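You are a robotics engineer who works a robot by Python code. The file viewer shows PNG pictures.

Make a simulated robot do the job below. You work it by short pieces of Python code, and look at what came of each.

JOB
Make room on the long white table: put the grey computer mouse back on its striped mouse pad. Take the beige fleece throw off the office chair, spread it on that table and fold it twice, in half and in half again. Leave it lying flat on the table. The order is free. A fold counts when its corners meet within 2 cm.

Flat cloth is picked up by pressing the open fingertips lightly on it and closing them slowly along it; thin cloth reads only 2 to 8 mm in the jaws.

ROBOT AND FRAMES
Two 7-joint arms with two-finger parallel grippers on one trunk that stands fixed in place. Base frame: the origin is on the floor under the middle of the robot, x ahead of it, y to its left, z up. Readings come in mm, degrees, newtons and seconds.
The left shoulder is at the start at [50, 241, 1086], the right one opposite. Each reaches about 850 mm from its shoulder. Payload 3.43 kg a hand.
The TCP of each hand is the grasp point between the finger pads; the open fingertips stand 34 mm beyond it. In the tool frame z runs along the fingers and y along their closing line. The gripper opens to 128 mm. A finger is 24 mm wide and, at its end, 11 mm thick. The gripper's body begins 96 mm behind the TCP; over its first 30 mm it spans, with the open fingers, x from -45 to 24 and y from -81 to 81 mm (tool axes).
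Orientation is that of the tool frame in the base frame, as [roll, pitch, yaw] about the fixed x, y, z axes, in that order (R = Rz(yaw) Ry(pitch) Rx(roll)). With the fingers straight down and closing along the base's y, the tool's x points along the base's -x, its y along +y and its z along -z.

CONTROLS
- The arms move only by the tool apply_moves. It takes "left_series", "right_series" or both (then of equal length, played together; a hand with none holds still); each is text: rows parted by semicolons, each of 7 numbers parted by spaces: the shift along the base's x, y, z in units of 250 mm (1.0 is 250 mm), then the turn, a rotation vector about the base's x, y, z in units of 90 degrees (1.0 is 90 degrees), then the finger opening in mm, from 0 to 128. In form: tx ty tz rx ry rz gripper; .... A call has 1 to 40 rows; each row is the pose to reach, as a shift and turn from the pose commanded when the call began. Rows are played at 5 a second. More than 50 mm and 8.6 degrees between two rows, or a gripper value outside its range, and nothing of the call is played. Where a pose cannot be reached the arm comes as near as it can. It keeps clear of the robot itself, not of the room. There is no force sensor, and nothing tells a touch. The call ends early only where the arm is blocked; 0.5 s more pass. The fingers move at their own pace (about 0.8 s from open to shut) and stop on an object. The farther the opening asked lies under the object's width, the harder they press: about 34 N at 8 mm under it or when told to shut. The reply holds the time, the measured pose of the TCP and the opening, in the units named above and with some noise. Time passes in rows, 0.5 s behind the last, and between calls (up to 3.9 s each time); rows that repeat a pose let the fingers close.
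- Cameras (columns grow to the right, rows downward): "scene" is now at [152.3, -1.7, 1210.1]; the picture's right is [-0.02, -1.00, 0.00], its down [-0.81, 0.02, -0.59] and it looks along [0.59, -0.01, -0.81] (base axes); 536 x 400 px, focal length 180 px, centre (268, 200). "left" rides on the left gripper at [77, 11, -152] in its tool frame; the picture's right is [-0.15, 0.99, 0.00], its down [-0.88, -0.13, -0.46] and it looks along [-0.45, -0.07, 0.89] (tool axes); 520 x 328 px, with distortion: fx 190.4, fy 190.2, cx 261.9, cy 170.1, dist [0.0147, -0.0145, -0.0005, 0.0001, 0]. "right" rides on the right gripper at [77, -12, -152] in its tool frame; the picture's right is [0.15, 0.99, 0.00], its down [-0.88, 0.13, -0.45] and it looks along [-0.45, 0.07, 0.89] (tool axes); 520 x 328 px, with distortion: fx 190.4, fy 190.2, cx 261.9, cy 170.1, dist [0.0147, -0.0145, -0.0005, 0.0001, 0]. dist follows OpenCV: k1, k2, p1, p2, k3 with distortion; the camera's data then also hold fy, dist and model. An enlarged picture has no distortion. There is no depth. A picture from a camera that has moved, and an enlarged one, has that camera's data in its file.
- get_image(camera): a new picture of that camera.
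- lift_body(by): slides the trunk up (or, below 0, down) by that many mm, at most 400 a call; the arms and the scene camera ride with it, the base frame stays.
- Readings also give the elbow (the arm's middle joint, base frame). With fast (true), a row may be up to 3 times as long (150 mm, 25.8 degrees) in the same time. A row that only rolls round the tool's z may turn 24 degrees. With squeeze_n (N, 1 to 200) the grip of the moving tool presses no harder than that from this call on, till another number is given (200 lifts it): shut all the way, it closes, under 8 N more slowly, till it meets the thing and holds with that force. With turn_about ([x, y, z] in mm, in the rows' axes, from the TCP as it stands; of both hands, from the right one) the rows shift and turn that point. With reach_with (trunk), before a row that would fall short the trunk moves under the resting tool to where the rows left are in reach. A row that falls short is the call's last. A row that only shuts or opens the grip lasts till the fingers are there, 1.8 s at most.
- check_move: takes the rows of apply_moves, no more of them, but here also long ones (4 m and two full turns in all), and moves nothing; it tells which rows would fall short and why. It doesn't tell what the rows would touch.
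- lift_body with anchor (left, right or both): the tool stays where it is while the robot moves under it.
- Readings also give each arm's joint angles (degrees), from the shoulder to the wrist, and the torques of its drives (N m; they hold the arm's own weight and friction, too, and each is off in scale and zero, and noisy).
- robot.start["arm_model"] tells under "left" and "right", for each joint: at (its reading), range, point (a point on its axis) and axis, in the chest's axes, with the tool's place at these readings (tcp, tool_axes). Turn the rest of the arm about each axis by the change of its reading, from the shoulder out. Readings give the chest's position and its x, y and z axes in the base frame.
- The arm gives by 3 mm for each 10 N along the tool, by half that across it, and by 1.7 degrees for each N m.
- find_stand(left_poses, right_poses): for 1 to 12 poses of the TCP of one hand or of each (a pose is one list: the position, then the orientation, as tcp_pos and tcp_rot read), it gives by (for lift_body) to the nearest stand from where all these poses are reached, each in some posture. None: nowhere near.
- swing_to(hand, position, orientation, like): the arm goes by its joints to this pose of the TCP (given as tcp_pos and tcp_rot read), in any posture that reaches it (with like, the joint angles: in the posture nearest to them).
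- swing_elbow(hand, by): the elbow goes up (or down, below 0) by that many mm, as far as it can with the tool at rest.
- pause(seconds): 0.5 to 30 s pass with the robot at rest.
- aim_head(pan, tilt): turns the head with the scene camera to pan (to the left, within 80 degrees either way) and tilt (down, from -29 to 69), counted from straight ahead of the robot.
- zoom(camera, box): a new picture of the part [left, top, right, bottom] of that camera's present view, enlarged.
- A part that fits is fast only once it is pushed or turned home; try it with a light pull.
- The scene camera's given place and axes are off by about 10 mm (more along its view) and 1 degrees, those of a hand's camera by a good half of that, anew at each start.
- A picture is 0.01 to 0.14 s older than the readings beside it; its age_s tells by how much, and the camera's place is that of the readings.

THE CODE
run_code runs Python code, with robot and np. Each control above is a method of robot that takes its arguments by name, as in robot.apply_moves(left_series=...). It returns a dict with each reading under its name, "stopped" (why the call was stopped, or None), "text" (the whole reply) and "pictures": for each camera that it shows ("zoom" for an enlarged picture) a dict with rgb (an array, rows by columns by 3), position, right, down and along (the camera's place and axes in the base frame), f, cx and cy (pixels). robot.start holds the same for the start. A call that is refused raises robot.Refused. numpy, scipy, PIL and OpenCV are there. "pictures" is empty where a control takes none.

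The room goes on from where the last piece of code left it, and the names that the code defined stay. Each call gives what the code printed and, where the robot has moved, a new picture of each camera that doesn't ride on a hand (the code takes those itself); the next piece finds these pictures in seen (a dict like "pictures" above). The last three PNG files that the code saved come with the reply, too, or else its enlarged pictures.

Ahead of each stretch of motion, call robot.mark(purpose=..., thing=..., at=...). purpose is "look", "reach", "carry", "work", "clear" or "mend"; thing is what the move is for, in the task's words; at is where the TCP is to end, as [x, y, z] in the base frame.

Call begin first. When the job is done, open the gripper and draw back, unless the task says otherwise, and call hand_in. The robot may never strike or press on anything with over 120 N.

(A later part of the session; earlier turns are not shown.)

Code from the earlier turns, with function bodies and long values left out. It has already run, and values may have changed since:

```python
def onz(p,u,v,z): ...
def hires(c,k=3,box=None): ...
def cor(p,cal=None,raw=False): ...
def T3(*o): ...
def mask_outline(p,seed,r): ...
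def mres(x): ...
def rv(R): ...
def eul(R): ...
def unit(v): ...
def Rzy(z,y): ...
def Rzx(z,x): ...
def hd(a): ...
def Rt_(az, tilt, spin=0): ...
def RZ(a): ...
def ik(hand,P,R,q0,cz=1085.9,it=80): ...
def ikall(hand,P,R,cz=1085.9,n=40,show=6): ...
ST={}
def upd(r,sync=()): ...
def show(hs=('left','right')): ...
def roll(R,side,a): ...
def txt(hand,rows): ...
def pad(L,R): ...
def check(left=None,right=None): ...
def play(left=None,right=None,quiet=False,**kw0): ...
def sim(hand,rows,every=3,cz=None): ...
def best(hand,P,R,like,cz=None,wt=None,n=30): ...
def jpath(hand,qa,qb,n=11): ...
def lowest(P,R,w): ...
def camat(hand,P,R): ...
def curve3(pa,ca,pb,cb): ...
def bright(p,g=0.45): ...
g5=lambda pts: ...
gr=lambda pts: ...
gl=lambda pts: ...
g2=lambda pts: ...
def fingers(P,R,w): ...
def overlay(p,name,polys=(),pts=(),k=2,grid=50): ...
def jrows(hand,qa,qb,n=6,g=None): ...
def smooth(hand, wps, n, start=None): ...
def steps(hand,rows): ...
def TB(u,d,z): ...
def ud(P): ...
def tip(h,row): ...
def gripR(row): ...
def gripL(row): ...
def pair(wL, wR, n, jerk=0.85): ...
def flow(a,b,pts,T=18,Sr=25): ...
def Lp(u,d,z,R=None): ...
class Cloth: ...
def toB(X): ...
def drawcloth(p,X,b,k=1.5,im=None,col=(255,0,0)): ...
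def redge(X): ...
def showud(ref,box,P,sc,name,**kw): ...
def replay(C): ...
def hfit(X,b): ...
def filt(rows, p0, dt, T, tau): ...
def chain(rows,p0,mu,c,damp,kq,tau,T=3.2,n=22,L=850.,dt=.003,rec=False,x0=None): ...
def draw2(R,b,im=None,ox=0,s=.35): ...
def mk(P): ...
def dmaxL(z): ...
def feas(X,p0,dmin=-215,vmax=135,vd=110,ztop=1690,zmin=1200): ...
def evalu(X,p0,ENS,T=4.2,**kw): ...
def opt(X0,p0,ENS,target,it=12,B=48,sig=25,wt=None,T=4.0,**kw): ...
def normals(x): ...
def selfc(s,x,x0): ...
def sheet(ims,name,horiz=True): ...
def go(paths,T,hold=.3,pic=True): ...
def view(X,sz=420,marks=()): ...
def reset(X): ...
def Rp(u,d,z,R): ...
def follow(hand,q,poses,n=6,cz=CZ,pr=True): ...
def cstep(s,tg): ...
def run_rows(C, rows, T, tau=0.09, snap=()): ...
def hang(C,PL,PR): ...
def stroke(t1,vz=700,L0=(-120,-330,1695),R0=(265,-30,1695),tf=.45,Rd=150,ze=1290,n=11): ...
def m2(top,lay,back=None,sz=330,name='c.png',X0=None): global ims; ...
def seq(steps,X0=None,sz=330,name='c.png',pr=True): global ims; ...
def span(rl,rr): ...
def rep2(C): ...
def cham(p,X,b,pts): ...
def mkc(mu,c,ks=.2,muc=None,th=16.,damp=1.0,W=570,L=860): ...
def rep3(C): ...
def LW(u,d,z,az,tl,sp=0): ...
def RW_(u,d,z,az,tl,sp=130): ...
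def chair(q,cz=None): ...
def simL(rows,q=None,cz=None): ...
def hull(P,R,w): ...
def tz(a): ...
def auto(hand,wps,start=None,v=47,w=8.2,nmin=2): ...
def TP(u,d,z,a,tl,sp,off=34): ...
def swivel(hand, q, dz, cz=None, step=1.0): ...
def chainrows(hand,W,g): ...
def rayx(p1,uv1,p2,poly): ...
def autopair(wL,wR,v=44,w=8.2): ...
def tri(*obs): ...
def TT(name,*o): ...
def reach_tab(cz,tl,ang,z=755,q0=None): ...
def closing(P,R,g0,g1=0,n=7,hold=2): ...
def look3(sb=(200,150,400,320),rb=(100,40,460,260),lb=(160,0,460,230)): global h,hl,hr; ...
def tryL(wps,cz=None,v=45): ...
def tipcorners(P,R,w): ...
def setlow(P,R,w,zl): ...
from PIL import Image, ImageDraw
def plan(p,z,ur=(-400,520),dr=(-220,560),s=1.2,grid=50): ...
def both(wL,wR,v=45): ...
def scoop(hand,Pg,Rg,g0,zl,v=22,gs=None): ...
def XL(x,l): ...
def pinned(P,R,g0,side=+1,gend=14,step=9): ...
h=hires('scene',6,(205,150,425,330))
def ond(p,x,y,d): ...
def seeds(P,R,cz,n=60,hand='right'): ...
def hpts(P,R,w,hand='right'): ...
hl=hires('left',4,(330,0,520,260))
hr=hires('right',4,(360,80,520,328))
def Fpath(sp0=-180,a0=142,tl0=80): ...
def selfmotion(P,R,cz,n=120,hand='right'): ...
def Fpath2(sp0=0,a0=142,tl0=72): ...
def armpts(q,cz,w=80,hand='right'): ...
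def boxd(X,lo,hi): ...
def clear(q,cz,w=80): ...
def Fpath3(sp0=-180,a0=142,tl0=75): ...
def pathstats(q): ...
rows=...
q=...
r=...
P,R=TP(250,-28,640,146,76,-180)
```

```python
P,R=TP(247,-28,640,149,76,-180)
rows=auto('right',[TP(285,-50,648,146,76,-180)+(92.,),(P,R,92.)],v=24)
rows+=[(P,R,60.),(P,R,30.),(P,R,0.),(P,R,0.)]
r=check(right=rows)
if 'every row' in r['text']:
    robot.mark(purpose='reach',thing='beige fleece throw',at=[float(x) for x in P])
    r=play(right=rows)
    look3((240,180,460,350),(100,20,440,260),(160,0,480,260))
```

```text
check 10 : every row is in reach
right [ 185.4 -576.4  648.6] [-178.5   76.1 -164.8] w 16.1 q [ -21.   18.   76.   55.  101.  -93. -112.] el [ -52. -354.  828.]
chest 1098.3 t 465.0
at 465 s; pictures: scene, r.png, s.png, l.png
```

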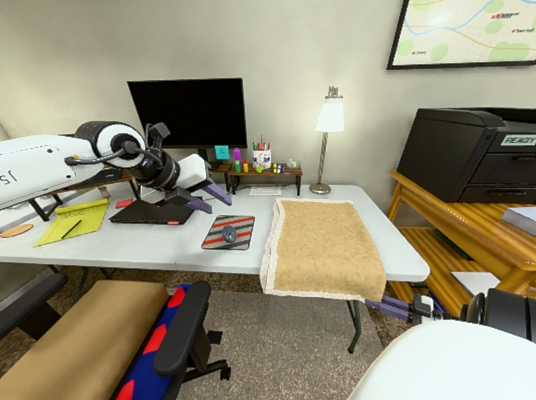

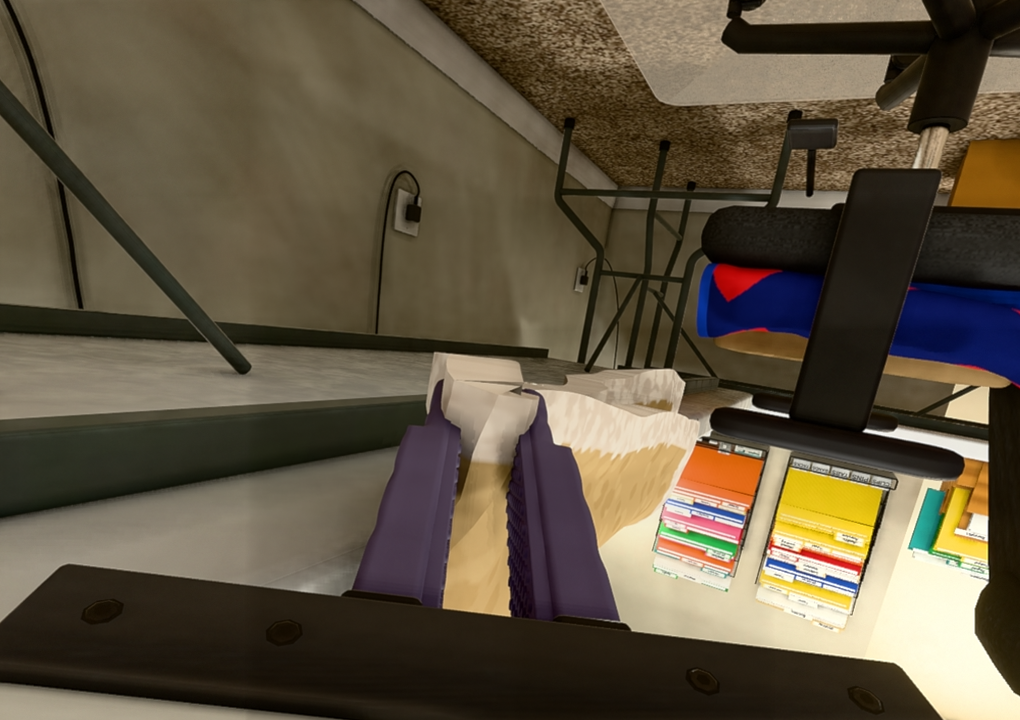

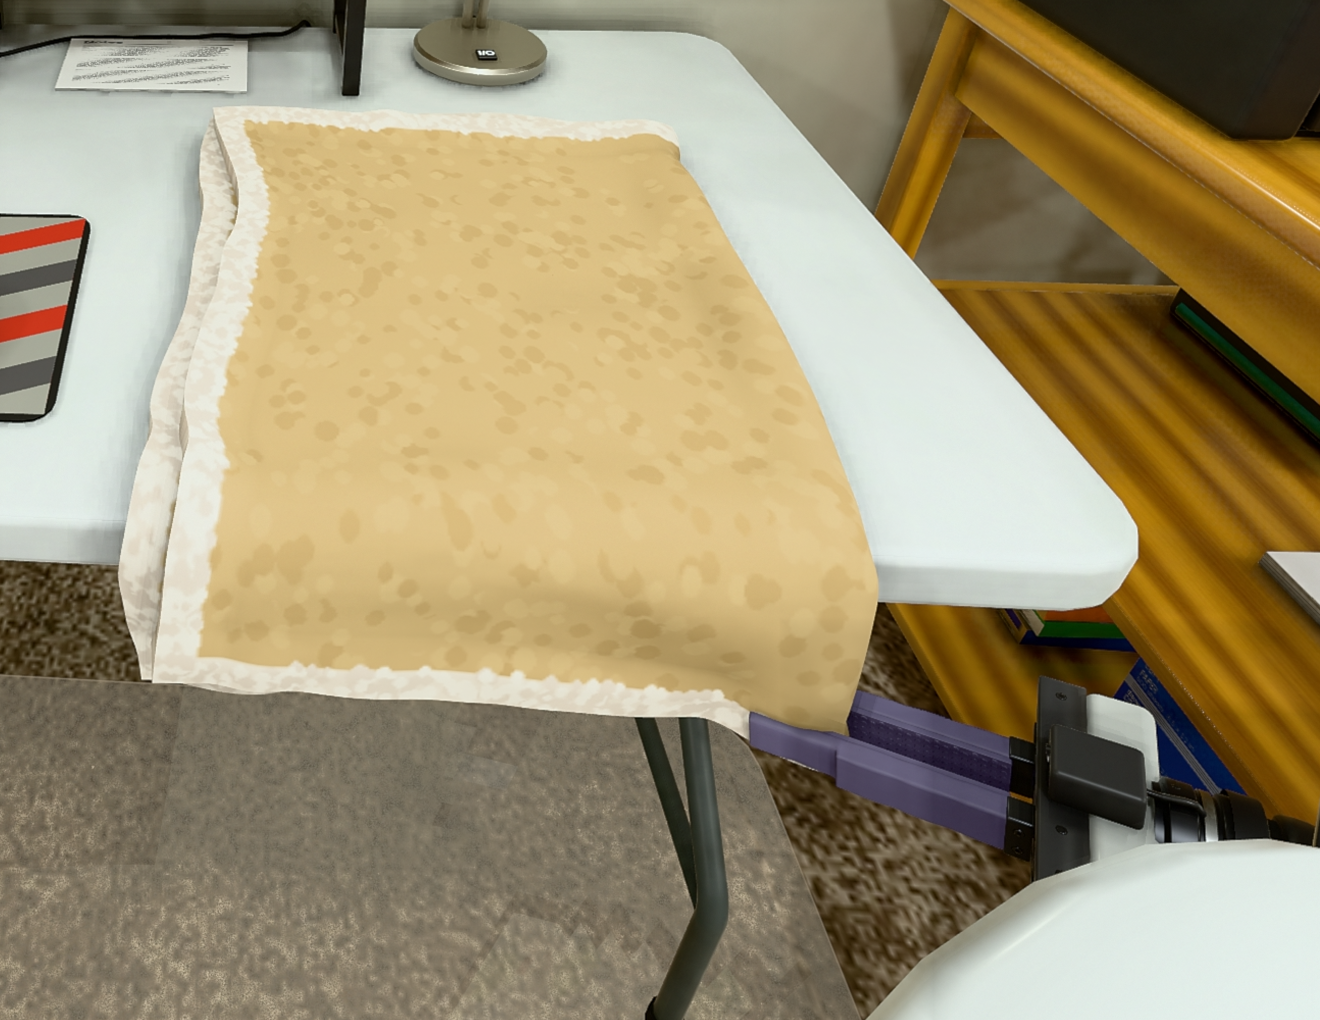

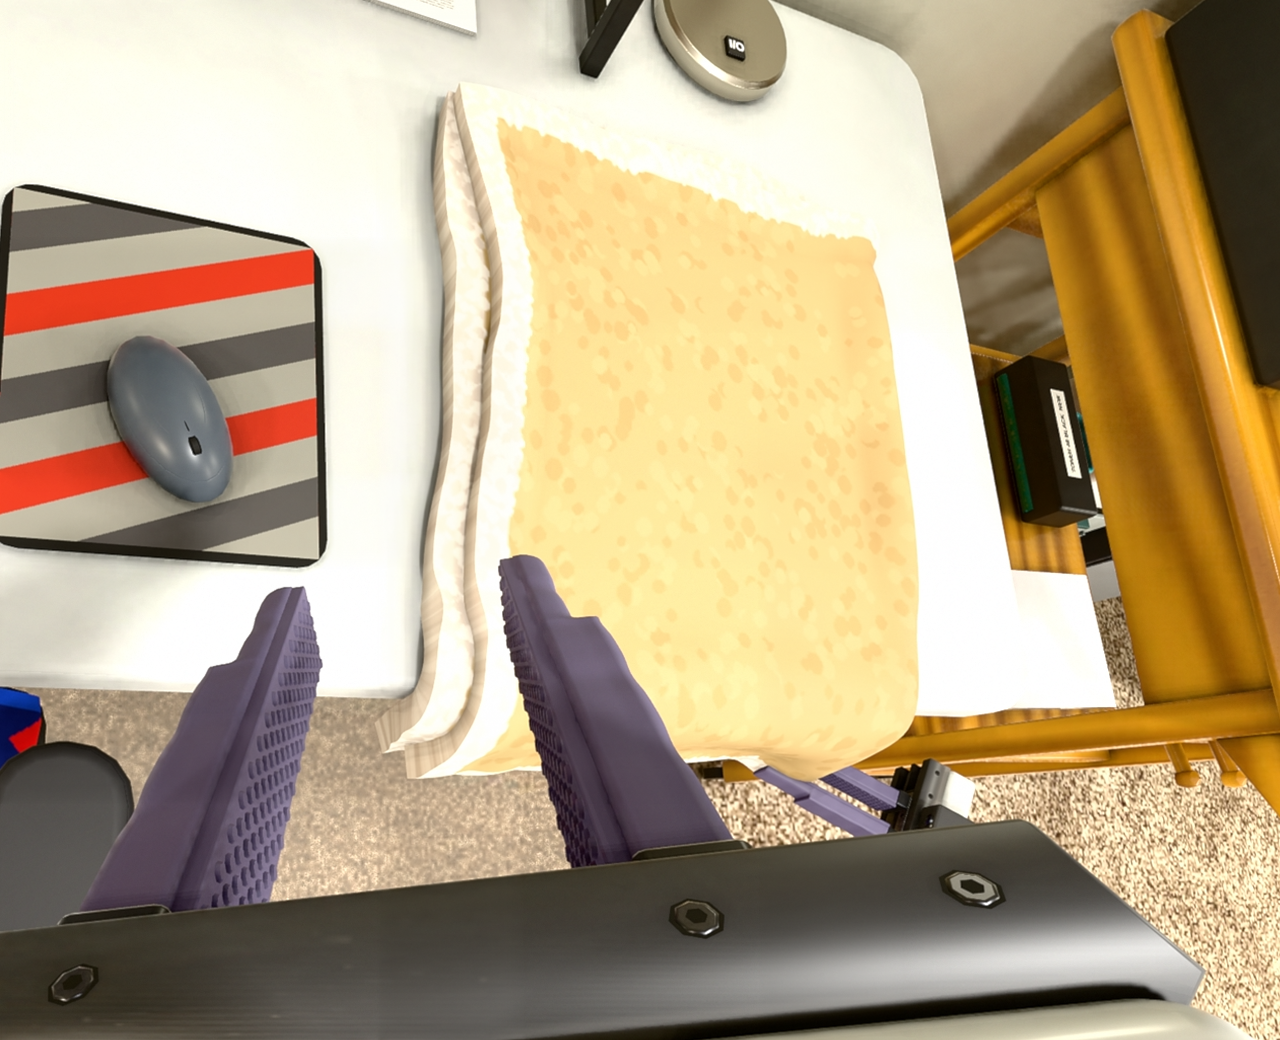

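```python
wps=[TP(246,-82,690,147,76,-145),TP(246,-88,775,144,72,-102),TP(248,-30,855,140,67,-62),TP(250,55,910,136,62,-32),TP(252,150,950,132,59,-12),TP(256,215,945,129,57,-4)]
rows=auto('right',[p+(0.,) for p in wps],v=34)
r=check(right=rows)
q=ST['right']['q']
for p,R_,g in rows[::4]:
    q,a,b=ik('right',p,R_,q,ST['cz']); print(q.round(),clear(q,ST['cz'],16))
if 'every row' in r['text']:
    robot.mark(purpose='work',thing='beige fleece throw',at=[float(x) for x in rows[-1][0]])
    r=play(right=rows)
    look3((225,160,445,340),(0,20,440,290),(160,0,480,260))
```

```text
check 44 : every row is in reach
[ -22.   18.   75.   56.  101.  -93. -112.] {'tip': [247, -29, 641], 'table': 18, 'cloth': 0, 'cart': 98}
[ -23.   16.   76.   59.  102.  -93. -106.] {'tip': [247, -38, 646], 'table': 26, 'cloth': 0, 'cart': 96}
[-25.  12.  77.  66. 103. -93. -94.] {'tip': [247, -57, 658], 'table': 44, 'cloth': 0, 'cart': 92}
[-29.   7.  78.  76. 105. -93. -73.] {'tip': [246, -80, 683], 'table': 61, 'cloth': 5, 'cart': 85}
[-34.   3.  79.  89. 108. -89. -40.] {'tip': [246, -86, 727], 'table': 70, 'cloth': 15, 'cart': 84}
[-41.   2.  80. 103. 111. -83.   2.] {'tip': [246, -86, 787], 'table': 83, 'cloth': 22, 'cart': 94}
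[-47.  11.  81. 110. 111. -74.  47.] {'tip': [248, -38, 848], 'table': 95, 'cloth': 48, 'cart': 141}
[-54.  25.  81. 109. 109. -65.  87.] {'tip': [250, 28, 895], 'table': 135, 'cloth': 98, 'cart': 177}
[-59.  41.  83. 101. 107. -60. 117.] {'tip': [251, 103, 938], 'table': 181, 'cloth': 144, 'cart': 178}
[-60.  54.  82.  90. 106. -58. 131.] {'tip': [253, 168, 950], 'table': 195, 'cloth': 158, 'cart': 198}
[-60.  60.  80.  83. 106. -56. 136.] {'tip': [255, 202, 947], 'table': 194, 'cloth': 157, 'cart': 212}
right [ 355.6 -743.2  963.5] [173.8 -56.7   1.4] w 15.0 q [-44.  60.  74.  80.  96. -63. 138.] el [ -40. -520.  994.]
chest 1098.8 t 474.6
at 475 s; pictures: scene, r.png, s.png, l.png
```

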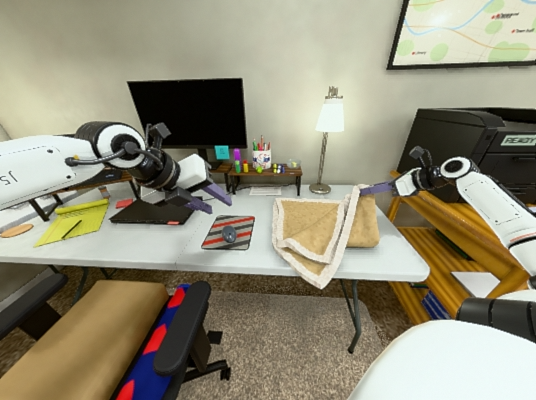

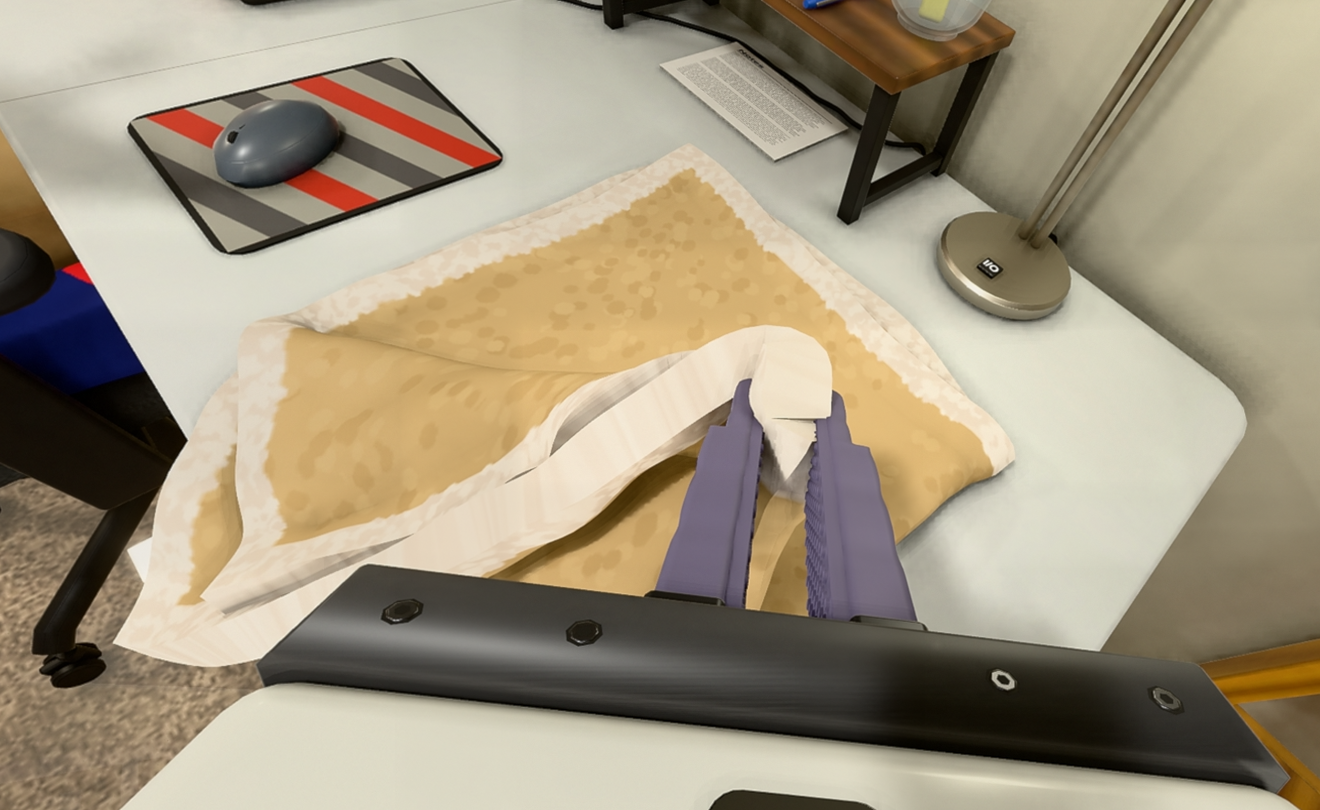

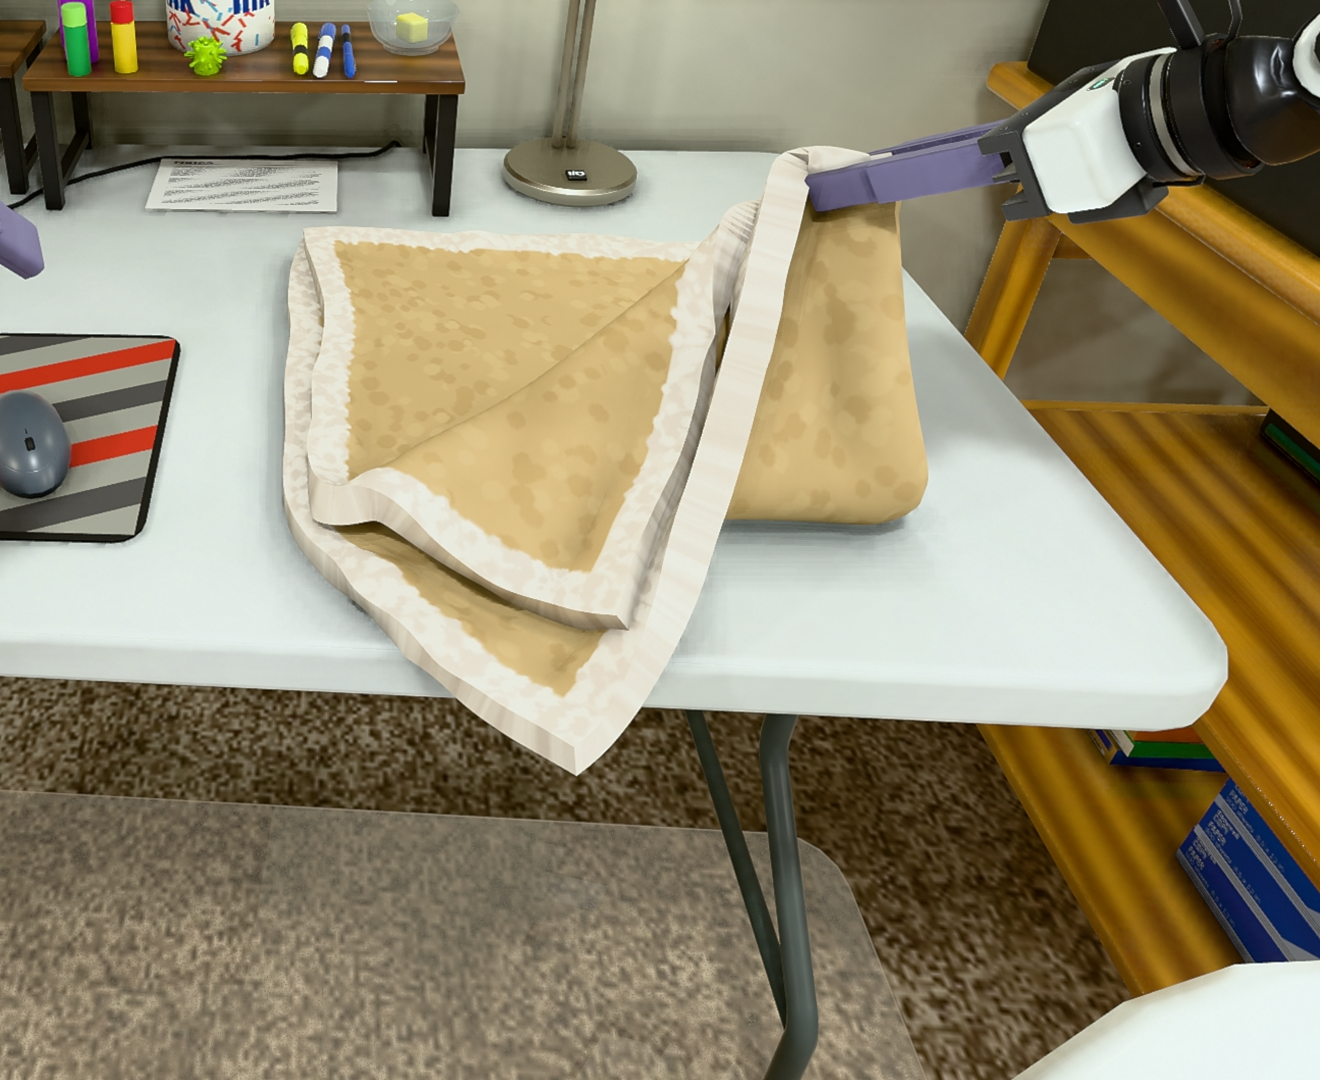

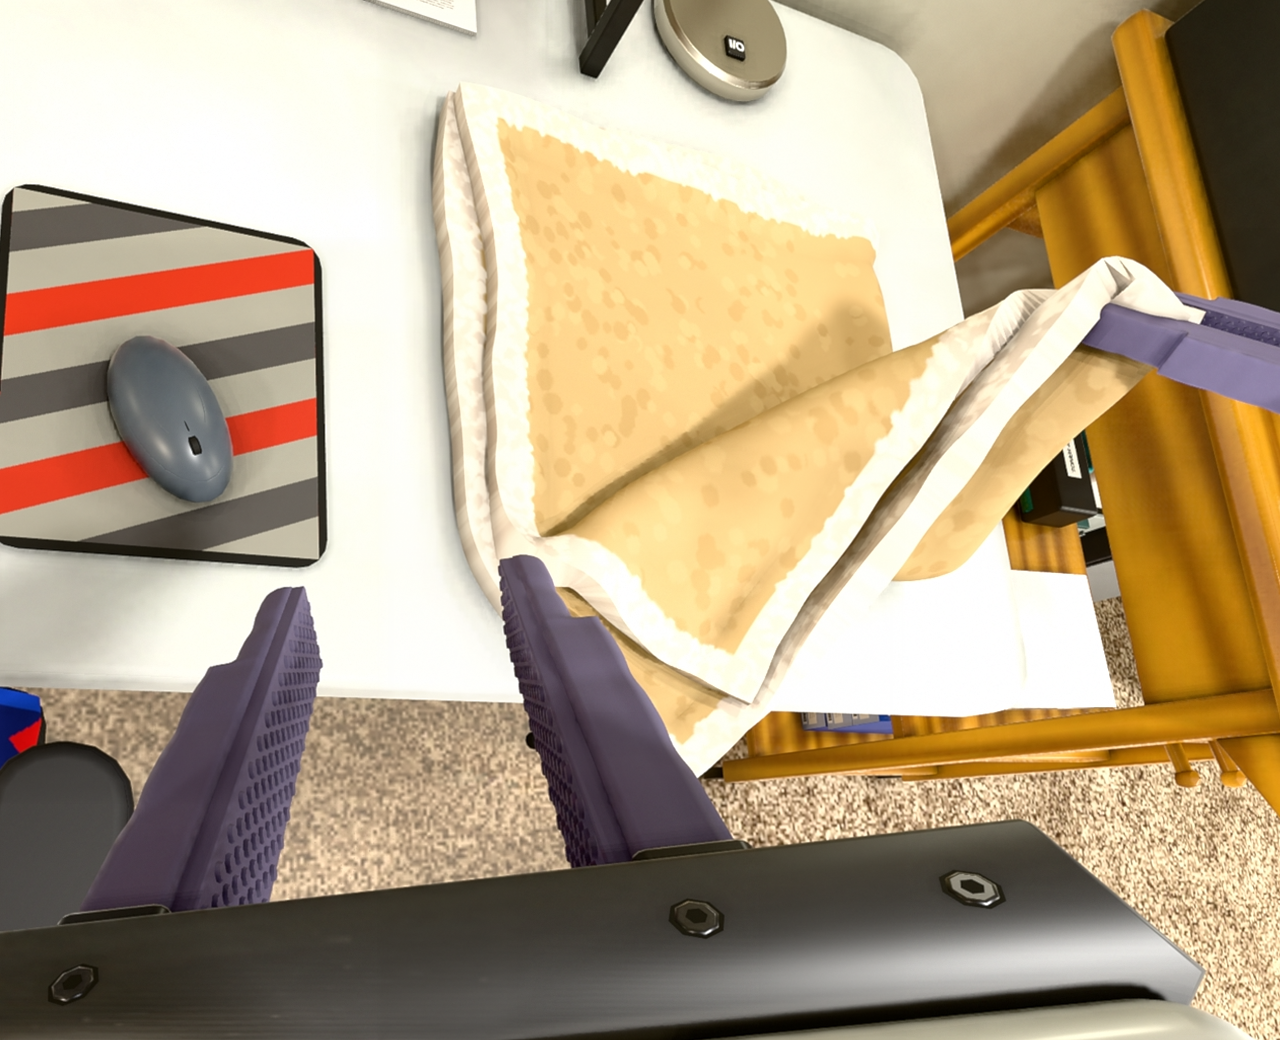

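```python
wps=[TP(260,275,925,125,57,0),TP(264,330,882,119,57,3),TP(266,358,842,115,57,5)]
rows=auto('right',[p+(0.,) for p in wps],v=28)
r=check(right=rows)
q=ST['right']['q']
for p,R_,g in rows[::3]+rows[-1:]:
    q,a,b=ik('right',p,R_,q,ST['cz']); print(q.round(),clear(q,ST['cz'],16))
if 'every row' in r['text']:
    robot.mark(purpose='work',thing='beige fleece throw',at=[float(x) for x in rows[-1][0]])
    r=play(right=rows)
    look3((225,160,445,340),(0,20,440,290),(160,0,480,260))
```

```text
check 12 : every row is in reach
[-44.  60.  74.  80.  96. -63. 139.] {'tip': [256, 218, 945], 'table': 192, 'cloth': 155, 'cart': 208}
[-41.  65.  68.  72.  98. -58. 139.] {'tip': [259, 253, 935], 'table': 183, 'cloth': 146, 'cart': 222}
[-31.  76.  42.  55. 110. -44. 138.] {'tip': [263, 320, 893], 'table': 140, 'cloth': 103, 'cart': 222}
[  3.  80.  -4.  42. 125. -35. 133.] {'tip': [266, 354, 850], 'table': 97, 'cloth': 60, 'cart': 208}
[  9.  78.  -7.  40. 123. -36. 133.] {'tip': [266, 358, 842], 'table': 89, 'cloth': 52, 'cart': 207}
right [ 451.8 -844.4  860.3] [-172.6  -56.8  -28.5] w 14.8 q [ 11.  77.  -8.  39. 122. -36. 132.] el [  82. -543. 1035.]
chest 1101.7 t 478.3
at 478 s; pictures: scene, r.png, s.png, l.png
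```

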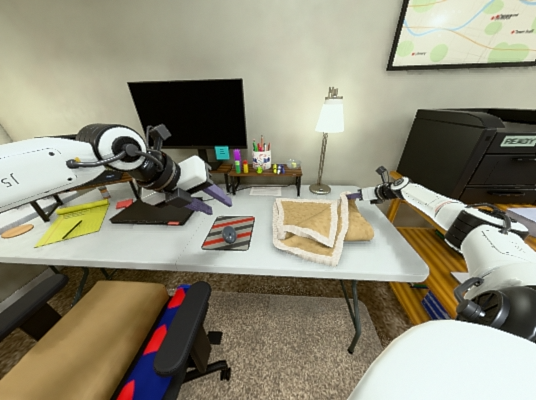

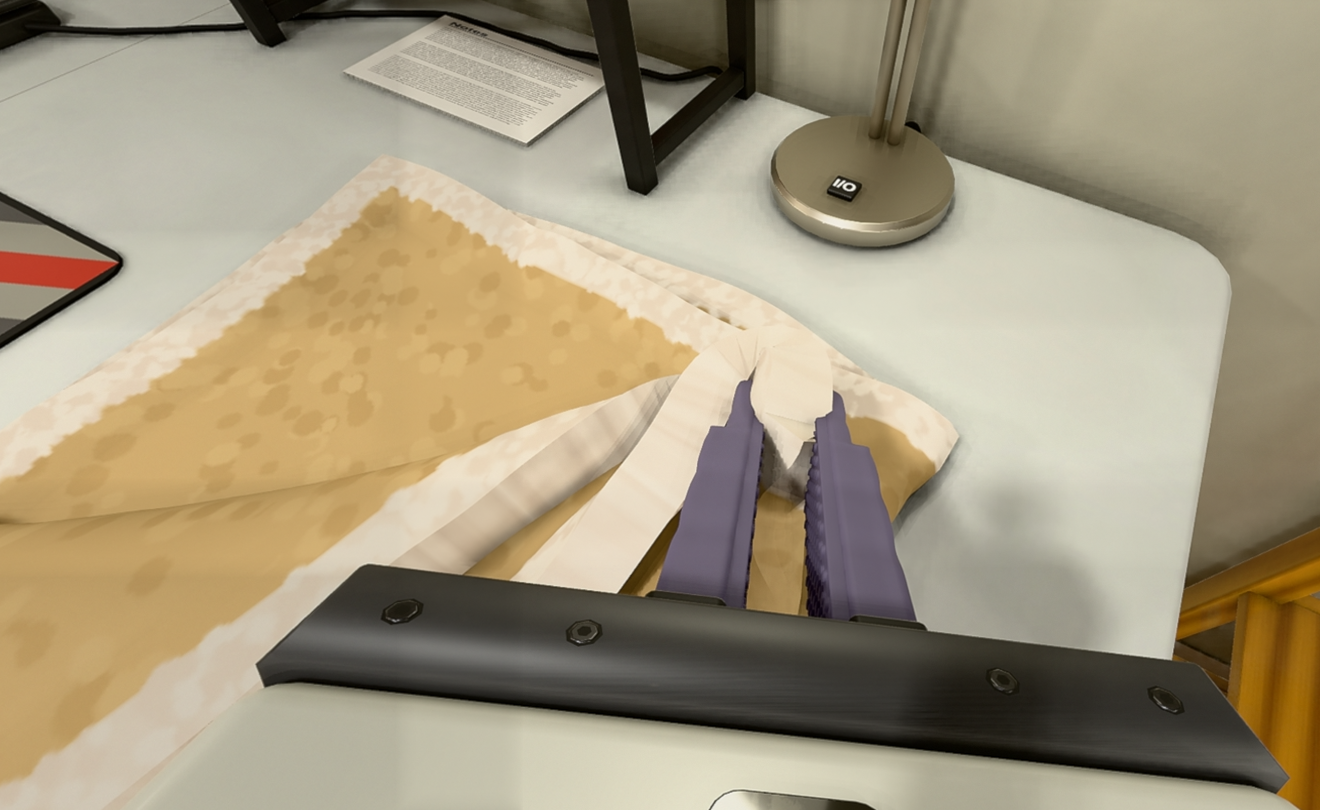

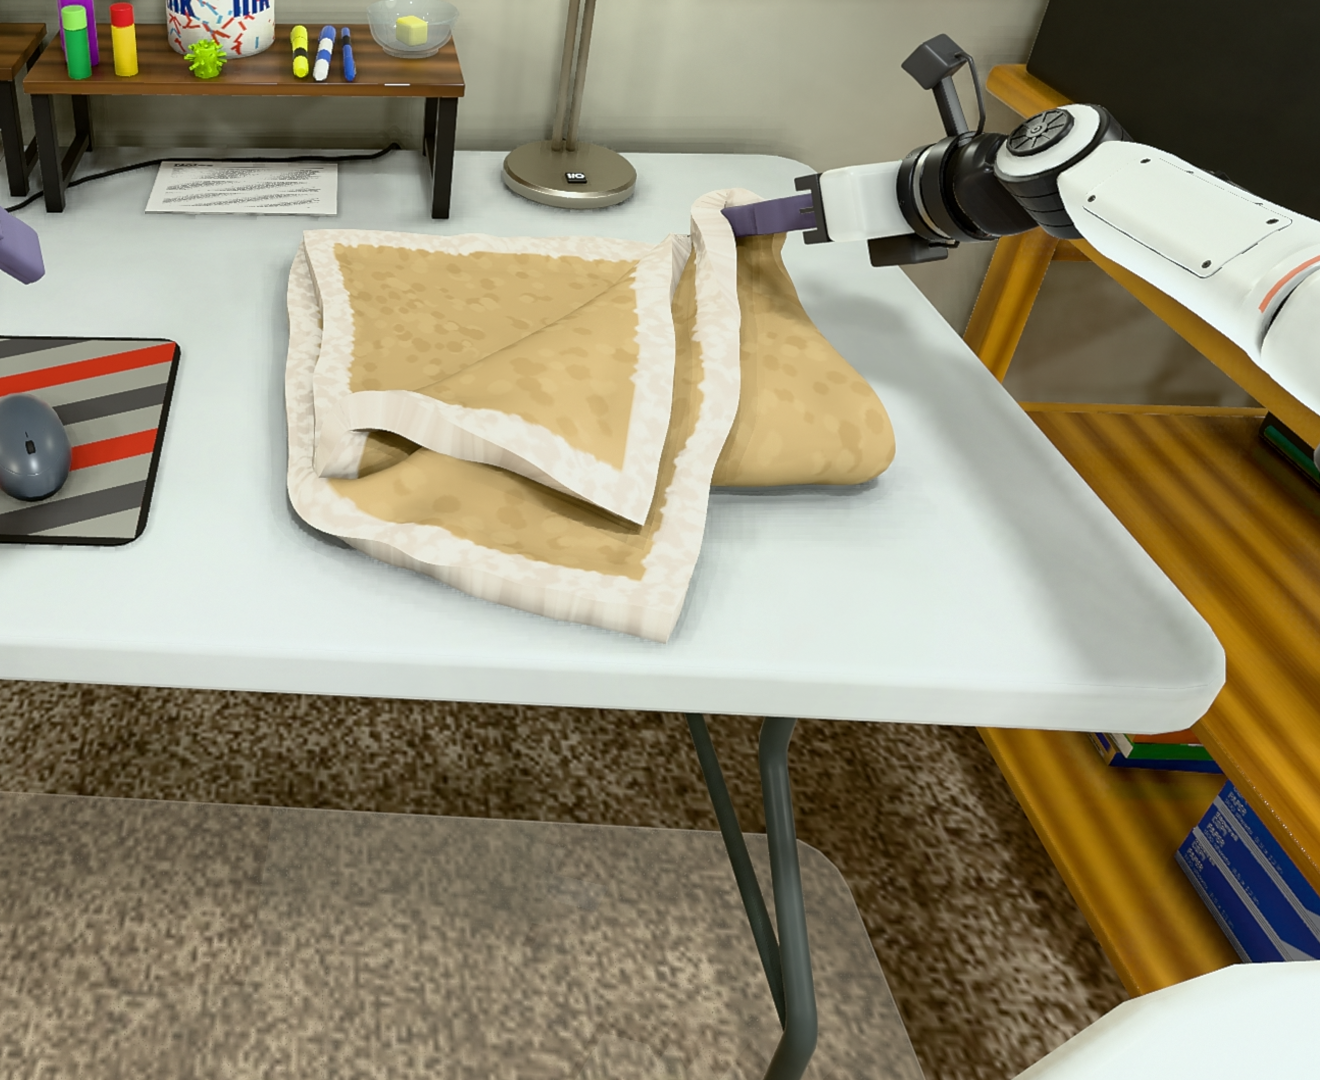

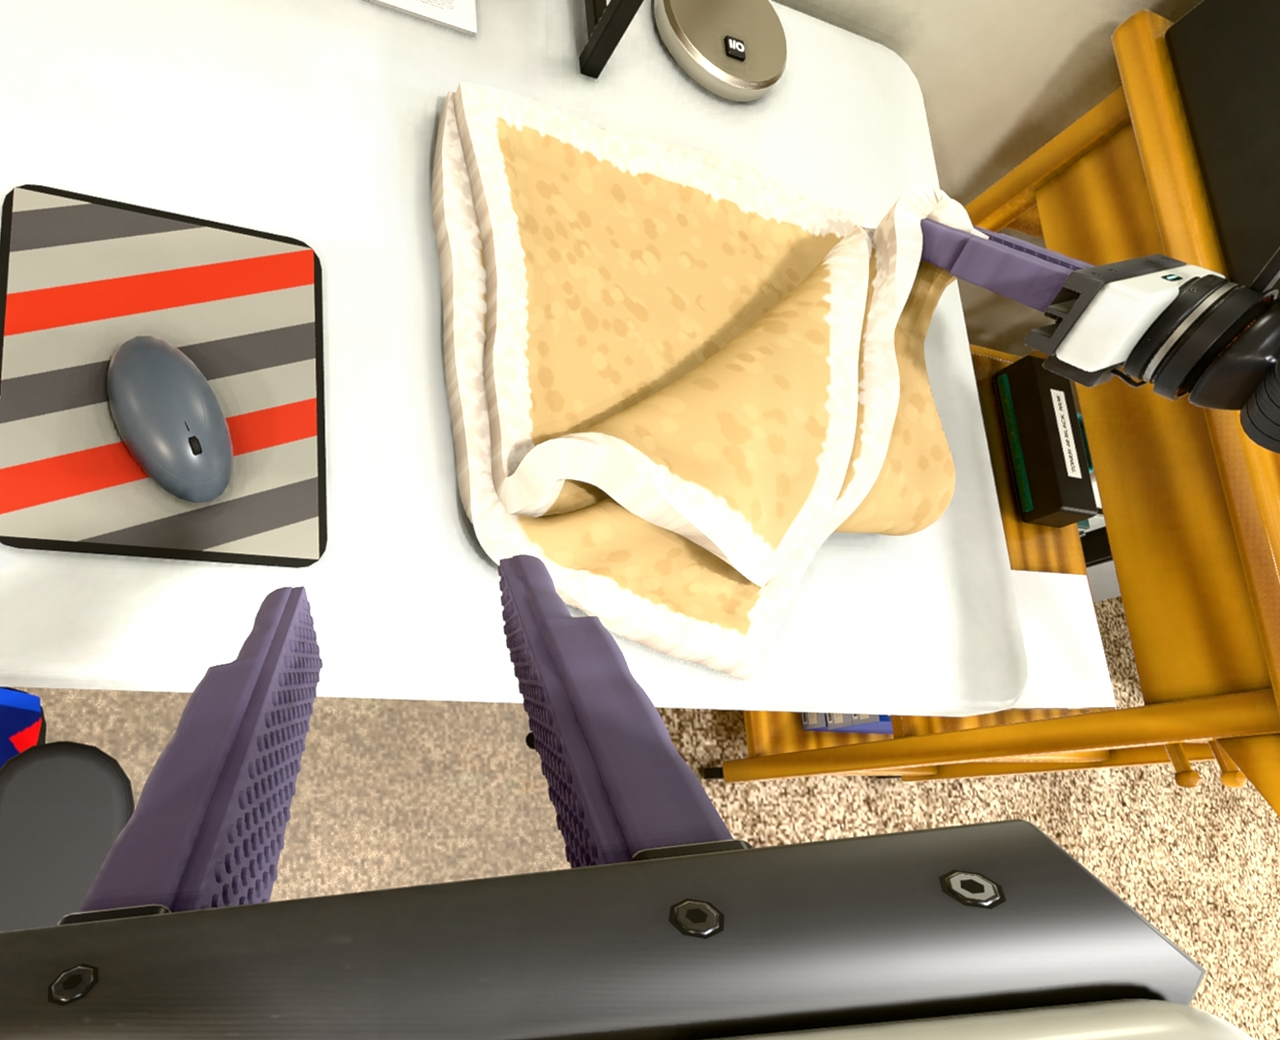

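```python
P,R=TP(268,372,822,112,60,10)
rows=auto('right',[(P,R,0.)],v=14)
for g in (26,38,50,62):
    rows.append((P+R[:,1]*(g-15)/2*1.0+np.array([0,0,(g-15)*0.12]),R,float(g)))
print('y axis',ud(P+100*R[:,1])-ud(P))
Pe=rows[-1][0]
rows+=[rows[-1]]
rows+=auto('right',[(Pe-R[:,2]*60+np.array([0,0,14.]),R,62.),TP(270,240,930,110,50,5)+(62.,)],start=rows[-1],v=36)
r=check(right=rows)
if 'every row' in r['text']:
    robot.mark(purpose='clear',thing='beige fleece throw',at=[float(x) for x in rows[-1][0]])
    r=play(right=rows)
    look3((245,170,415,300),(0,20,440,290),(240,0,440,190))
```

```text
y axis [ 94.56  28.84 -15.04]
check 17 : every row is in reach
right [ 369.1 -763.1  952.4] [-174.   -49.8  -32.6] w 62.0 q [-18.  58.  63.  86.  61. -74. 173.] el [  14. -511.  953.]
chest 1097.6 t 483.5
at 483 s; pictures: scene, r.png, s.png, l.png
```

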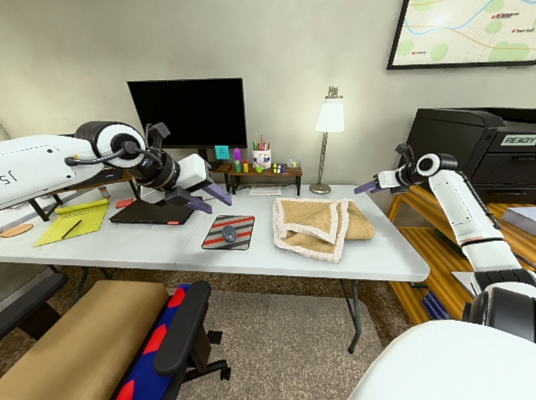

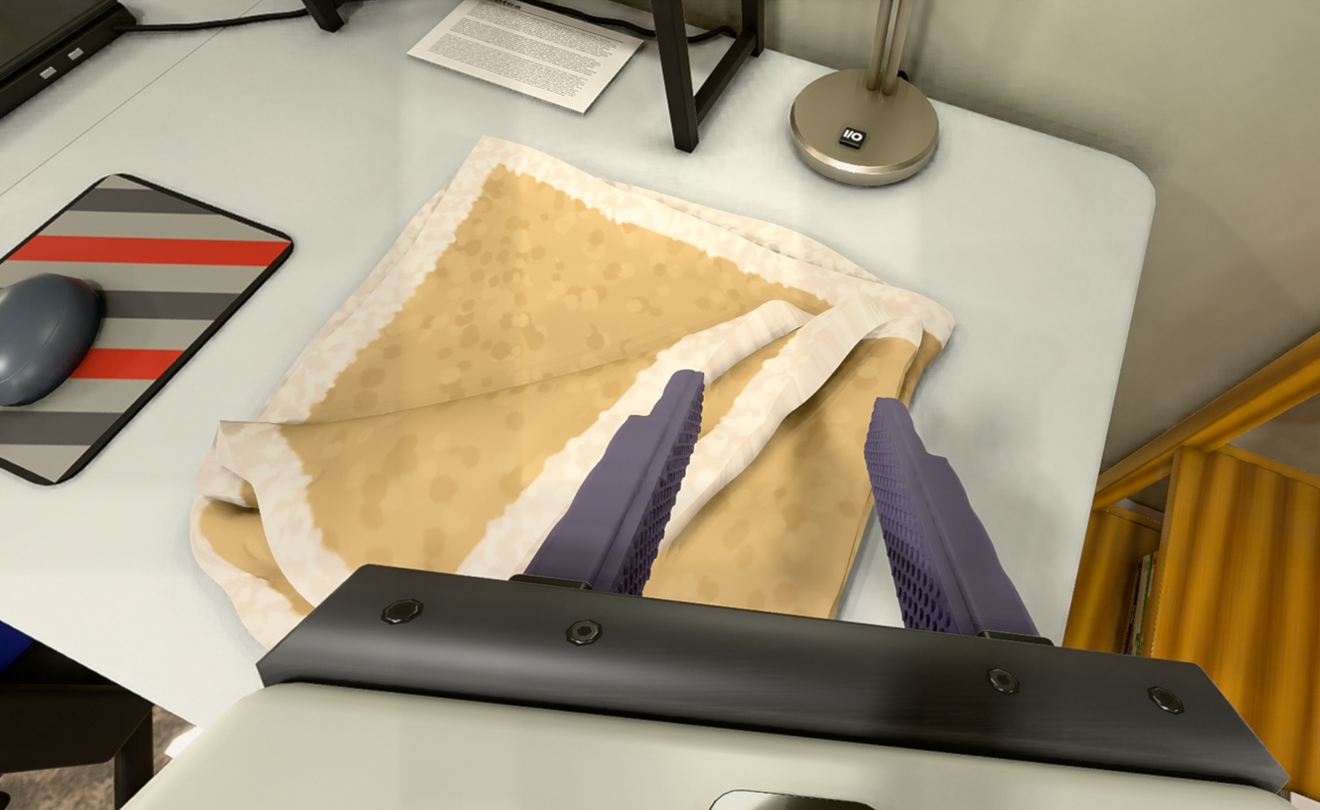

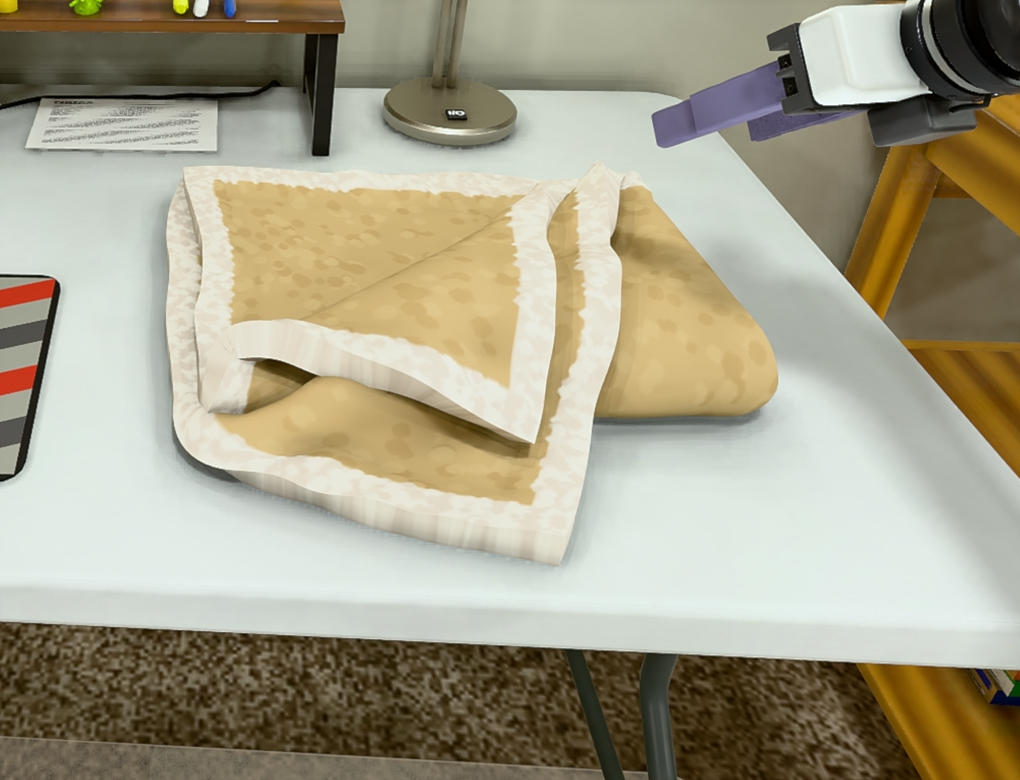

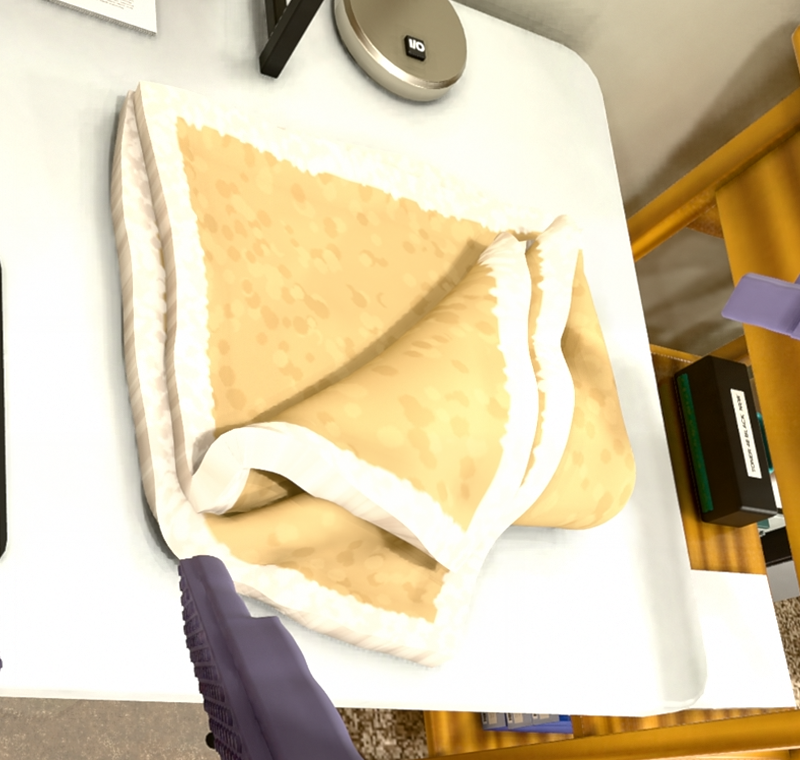

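```python
h2=hires('scene',6,(275,215,355,275)); h2['cam']='scene'
hl2=hires('left',6,(280,90,400,175)); hl2['cam']='left'
def boost(p,name,k=2,g=1.6,m=170):
    a=p['rgb'].astype(float); im=Image.fromarray(np.clip((a-m)*g+130,0,255).astype(np.uint8)); im=im.resize((im.width*k,im.height*k),Image.BICUBIC); im.save(name)
boost(h2,'s.png',3,1.5,150); 
a=hl2['rgb'].astype(float)/255
Image.fromarray((np.clip(a,0,1)**4*255).astype(np.uint8)).resize((1440,1020),Image.BICUBIC).save('l.png')
TT('F',(hr,920,322),(h,634,172))
TT('Ffar',(hr,953,315),(h,650,192))
TT('A',(hr,484,135),(h,185,166),(hl,139,82))
```

```text
F [303. 407. 799.] [3.1 3.1]
Ffar [331. 445. 764.] [4.7 4.7]
A [-90. 456. 773.] [1.  0.6 1.5]
at 483 s; pictures: s.png, l.png
```

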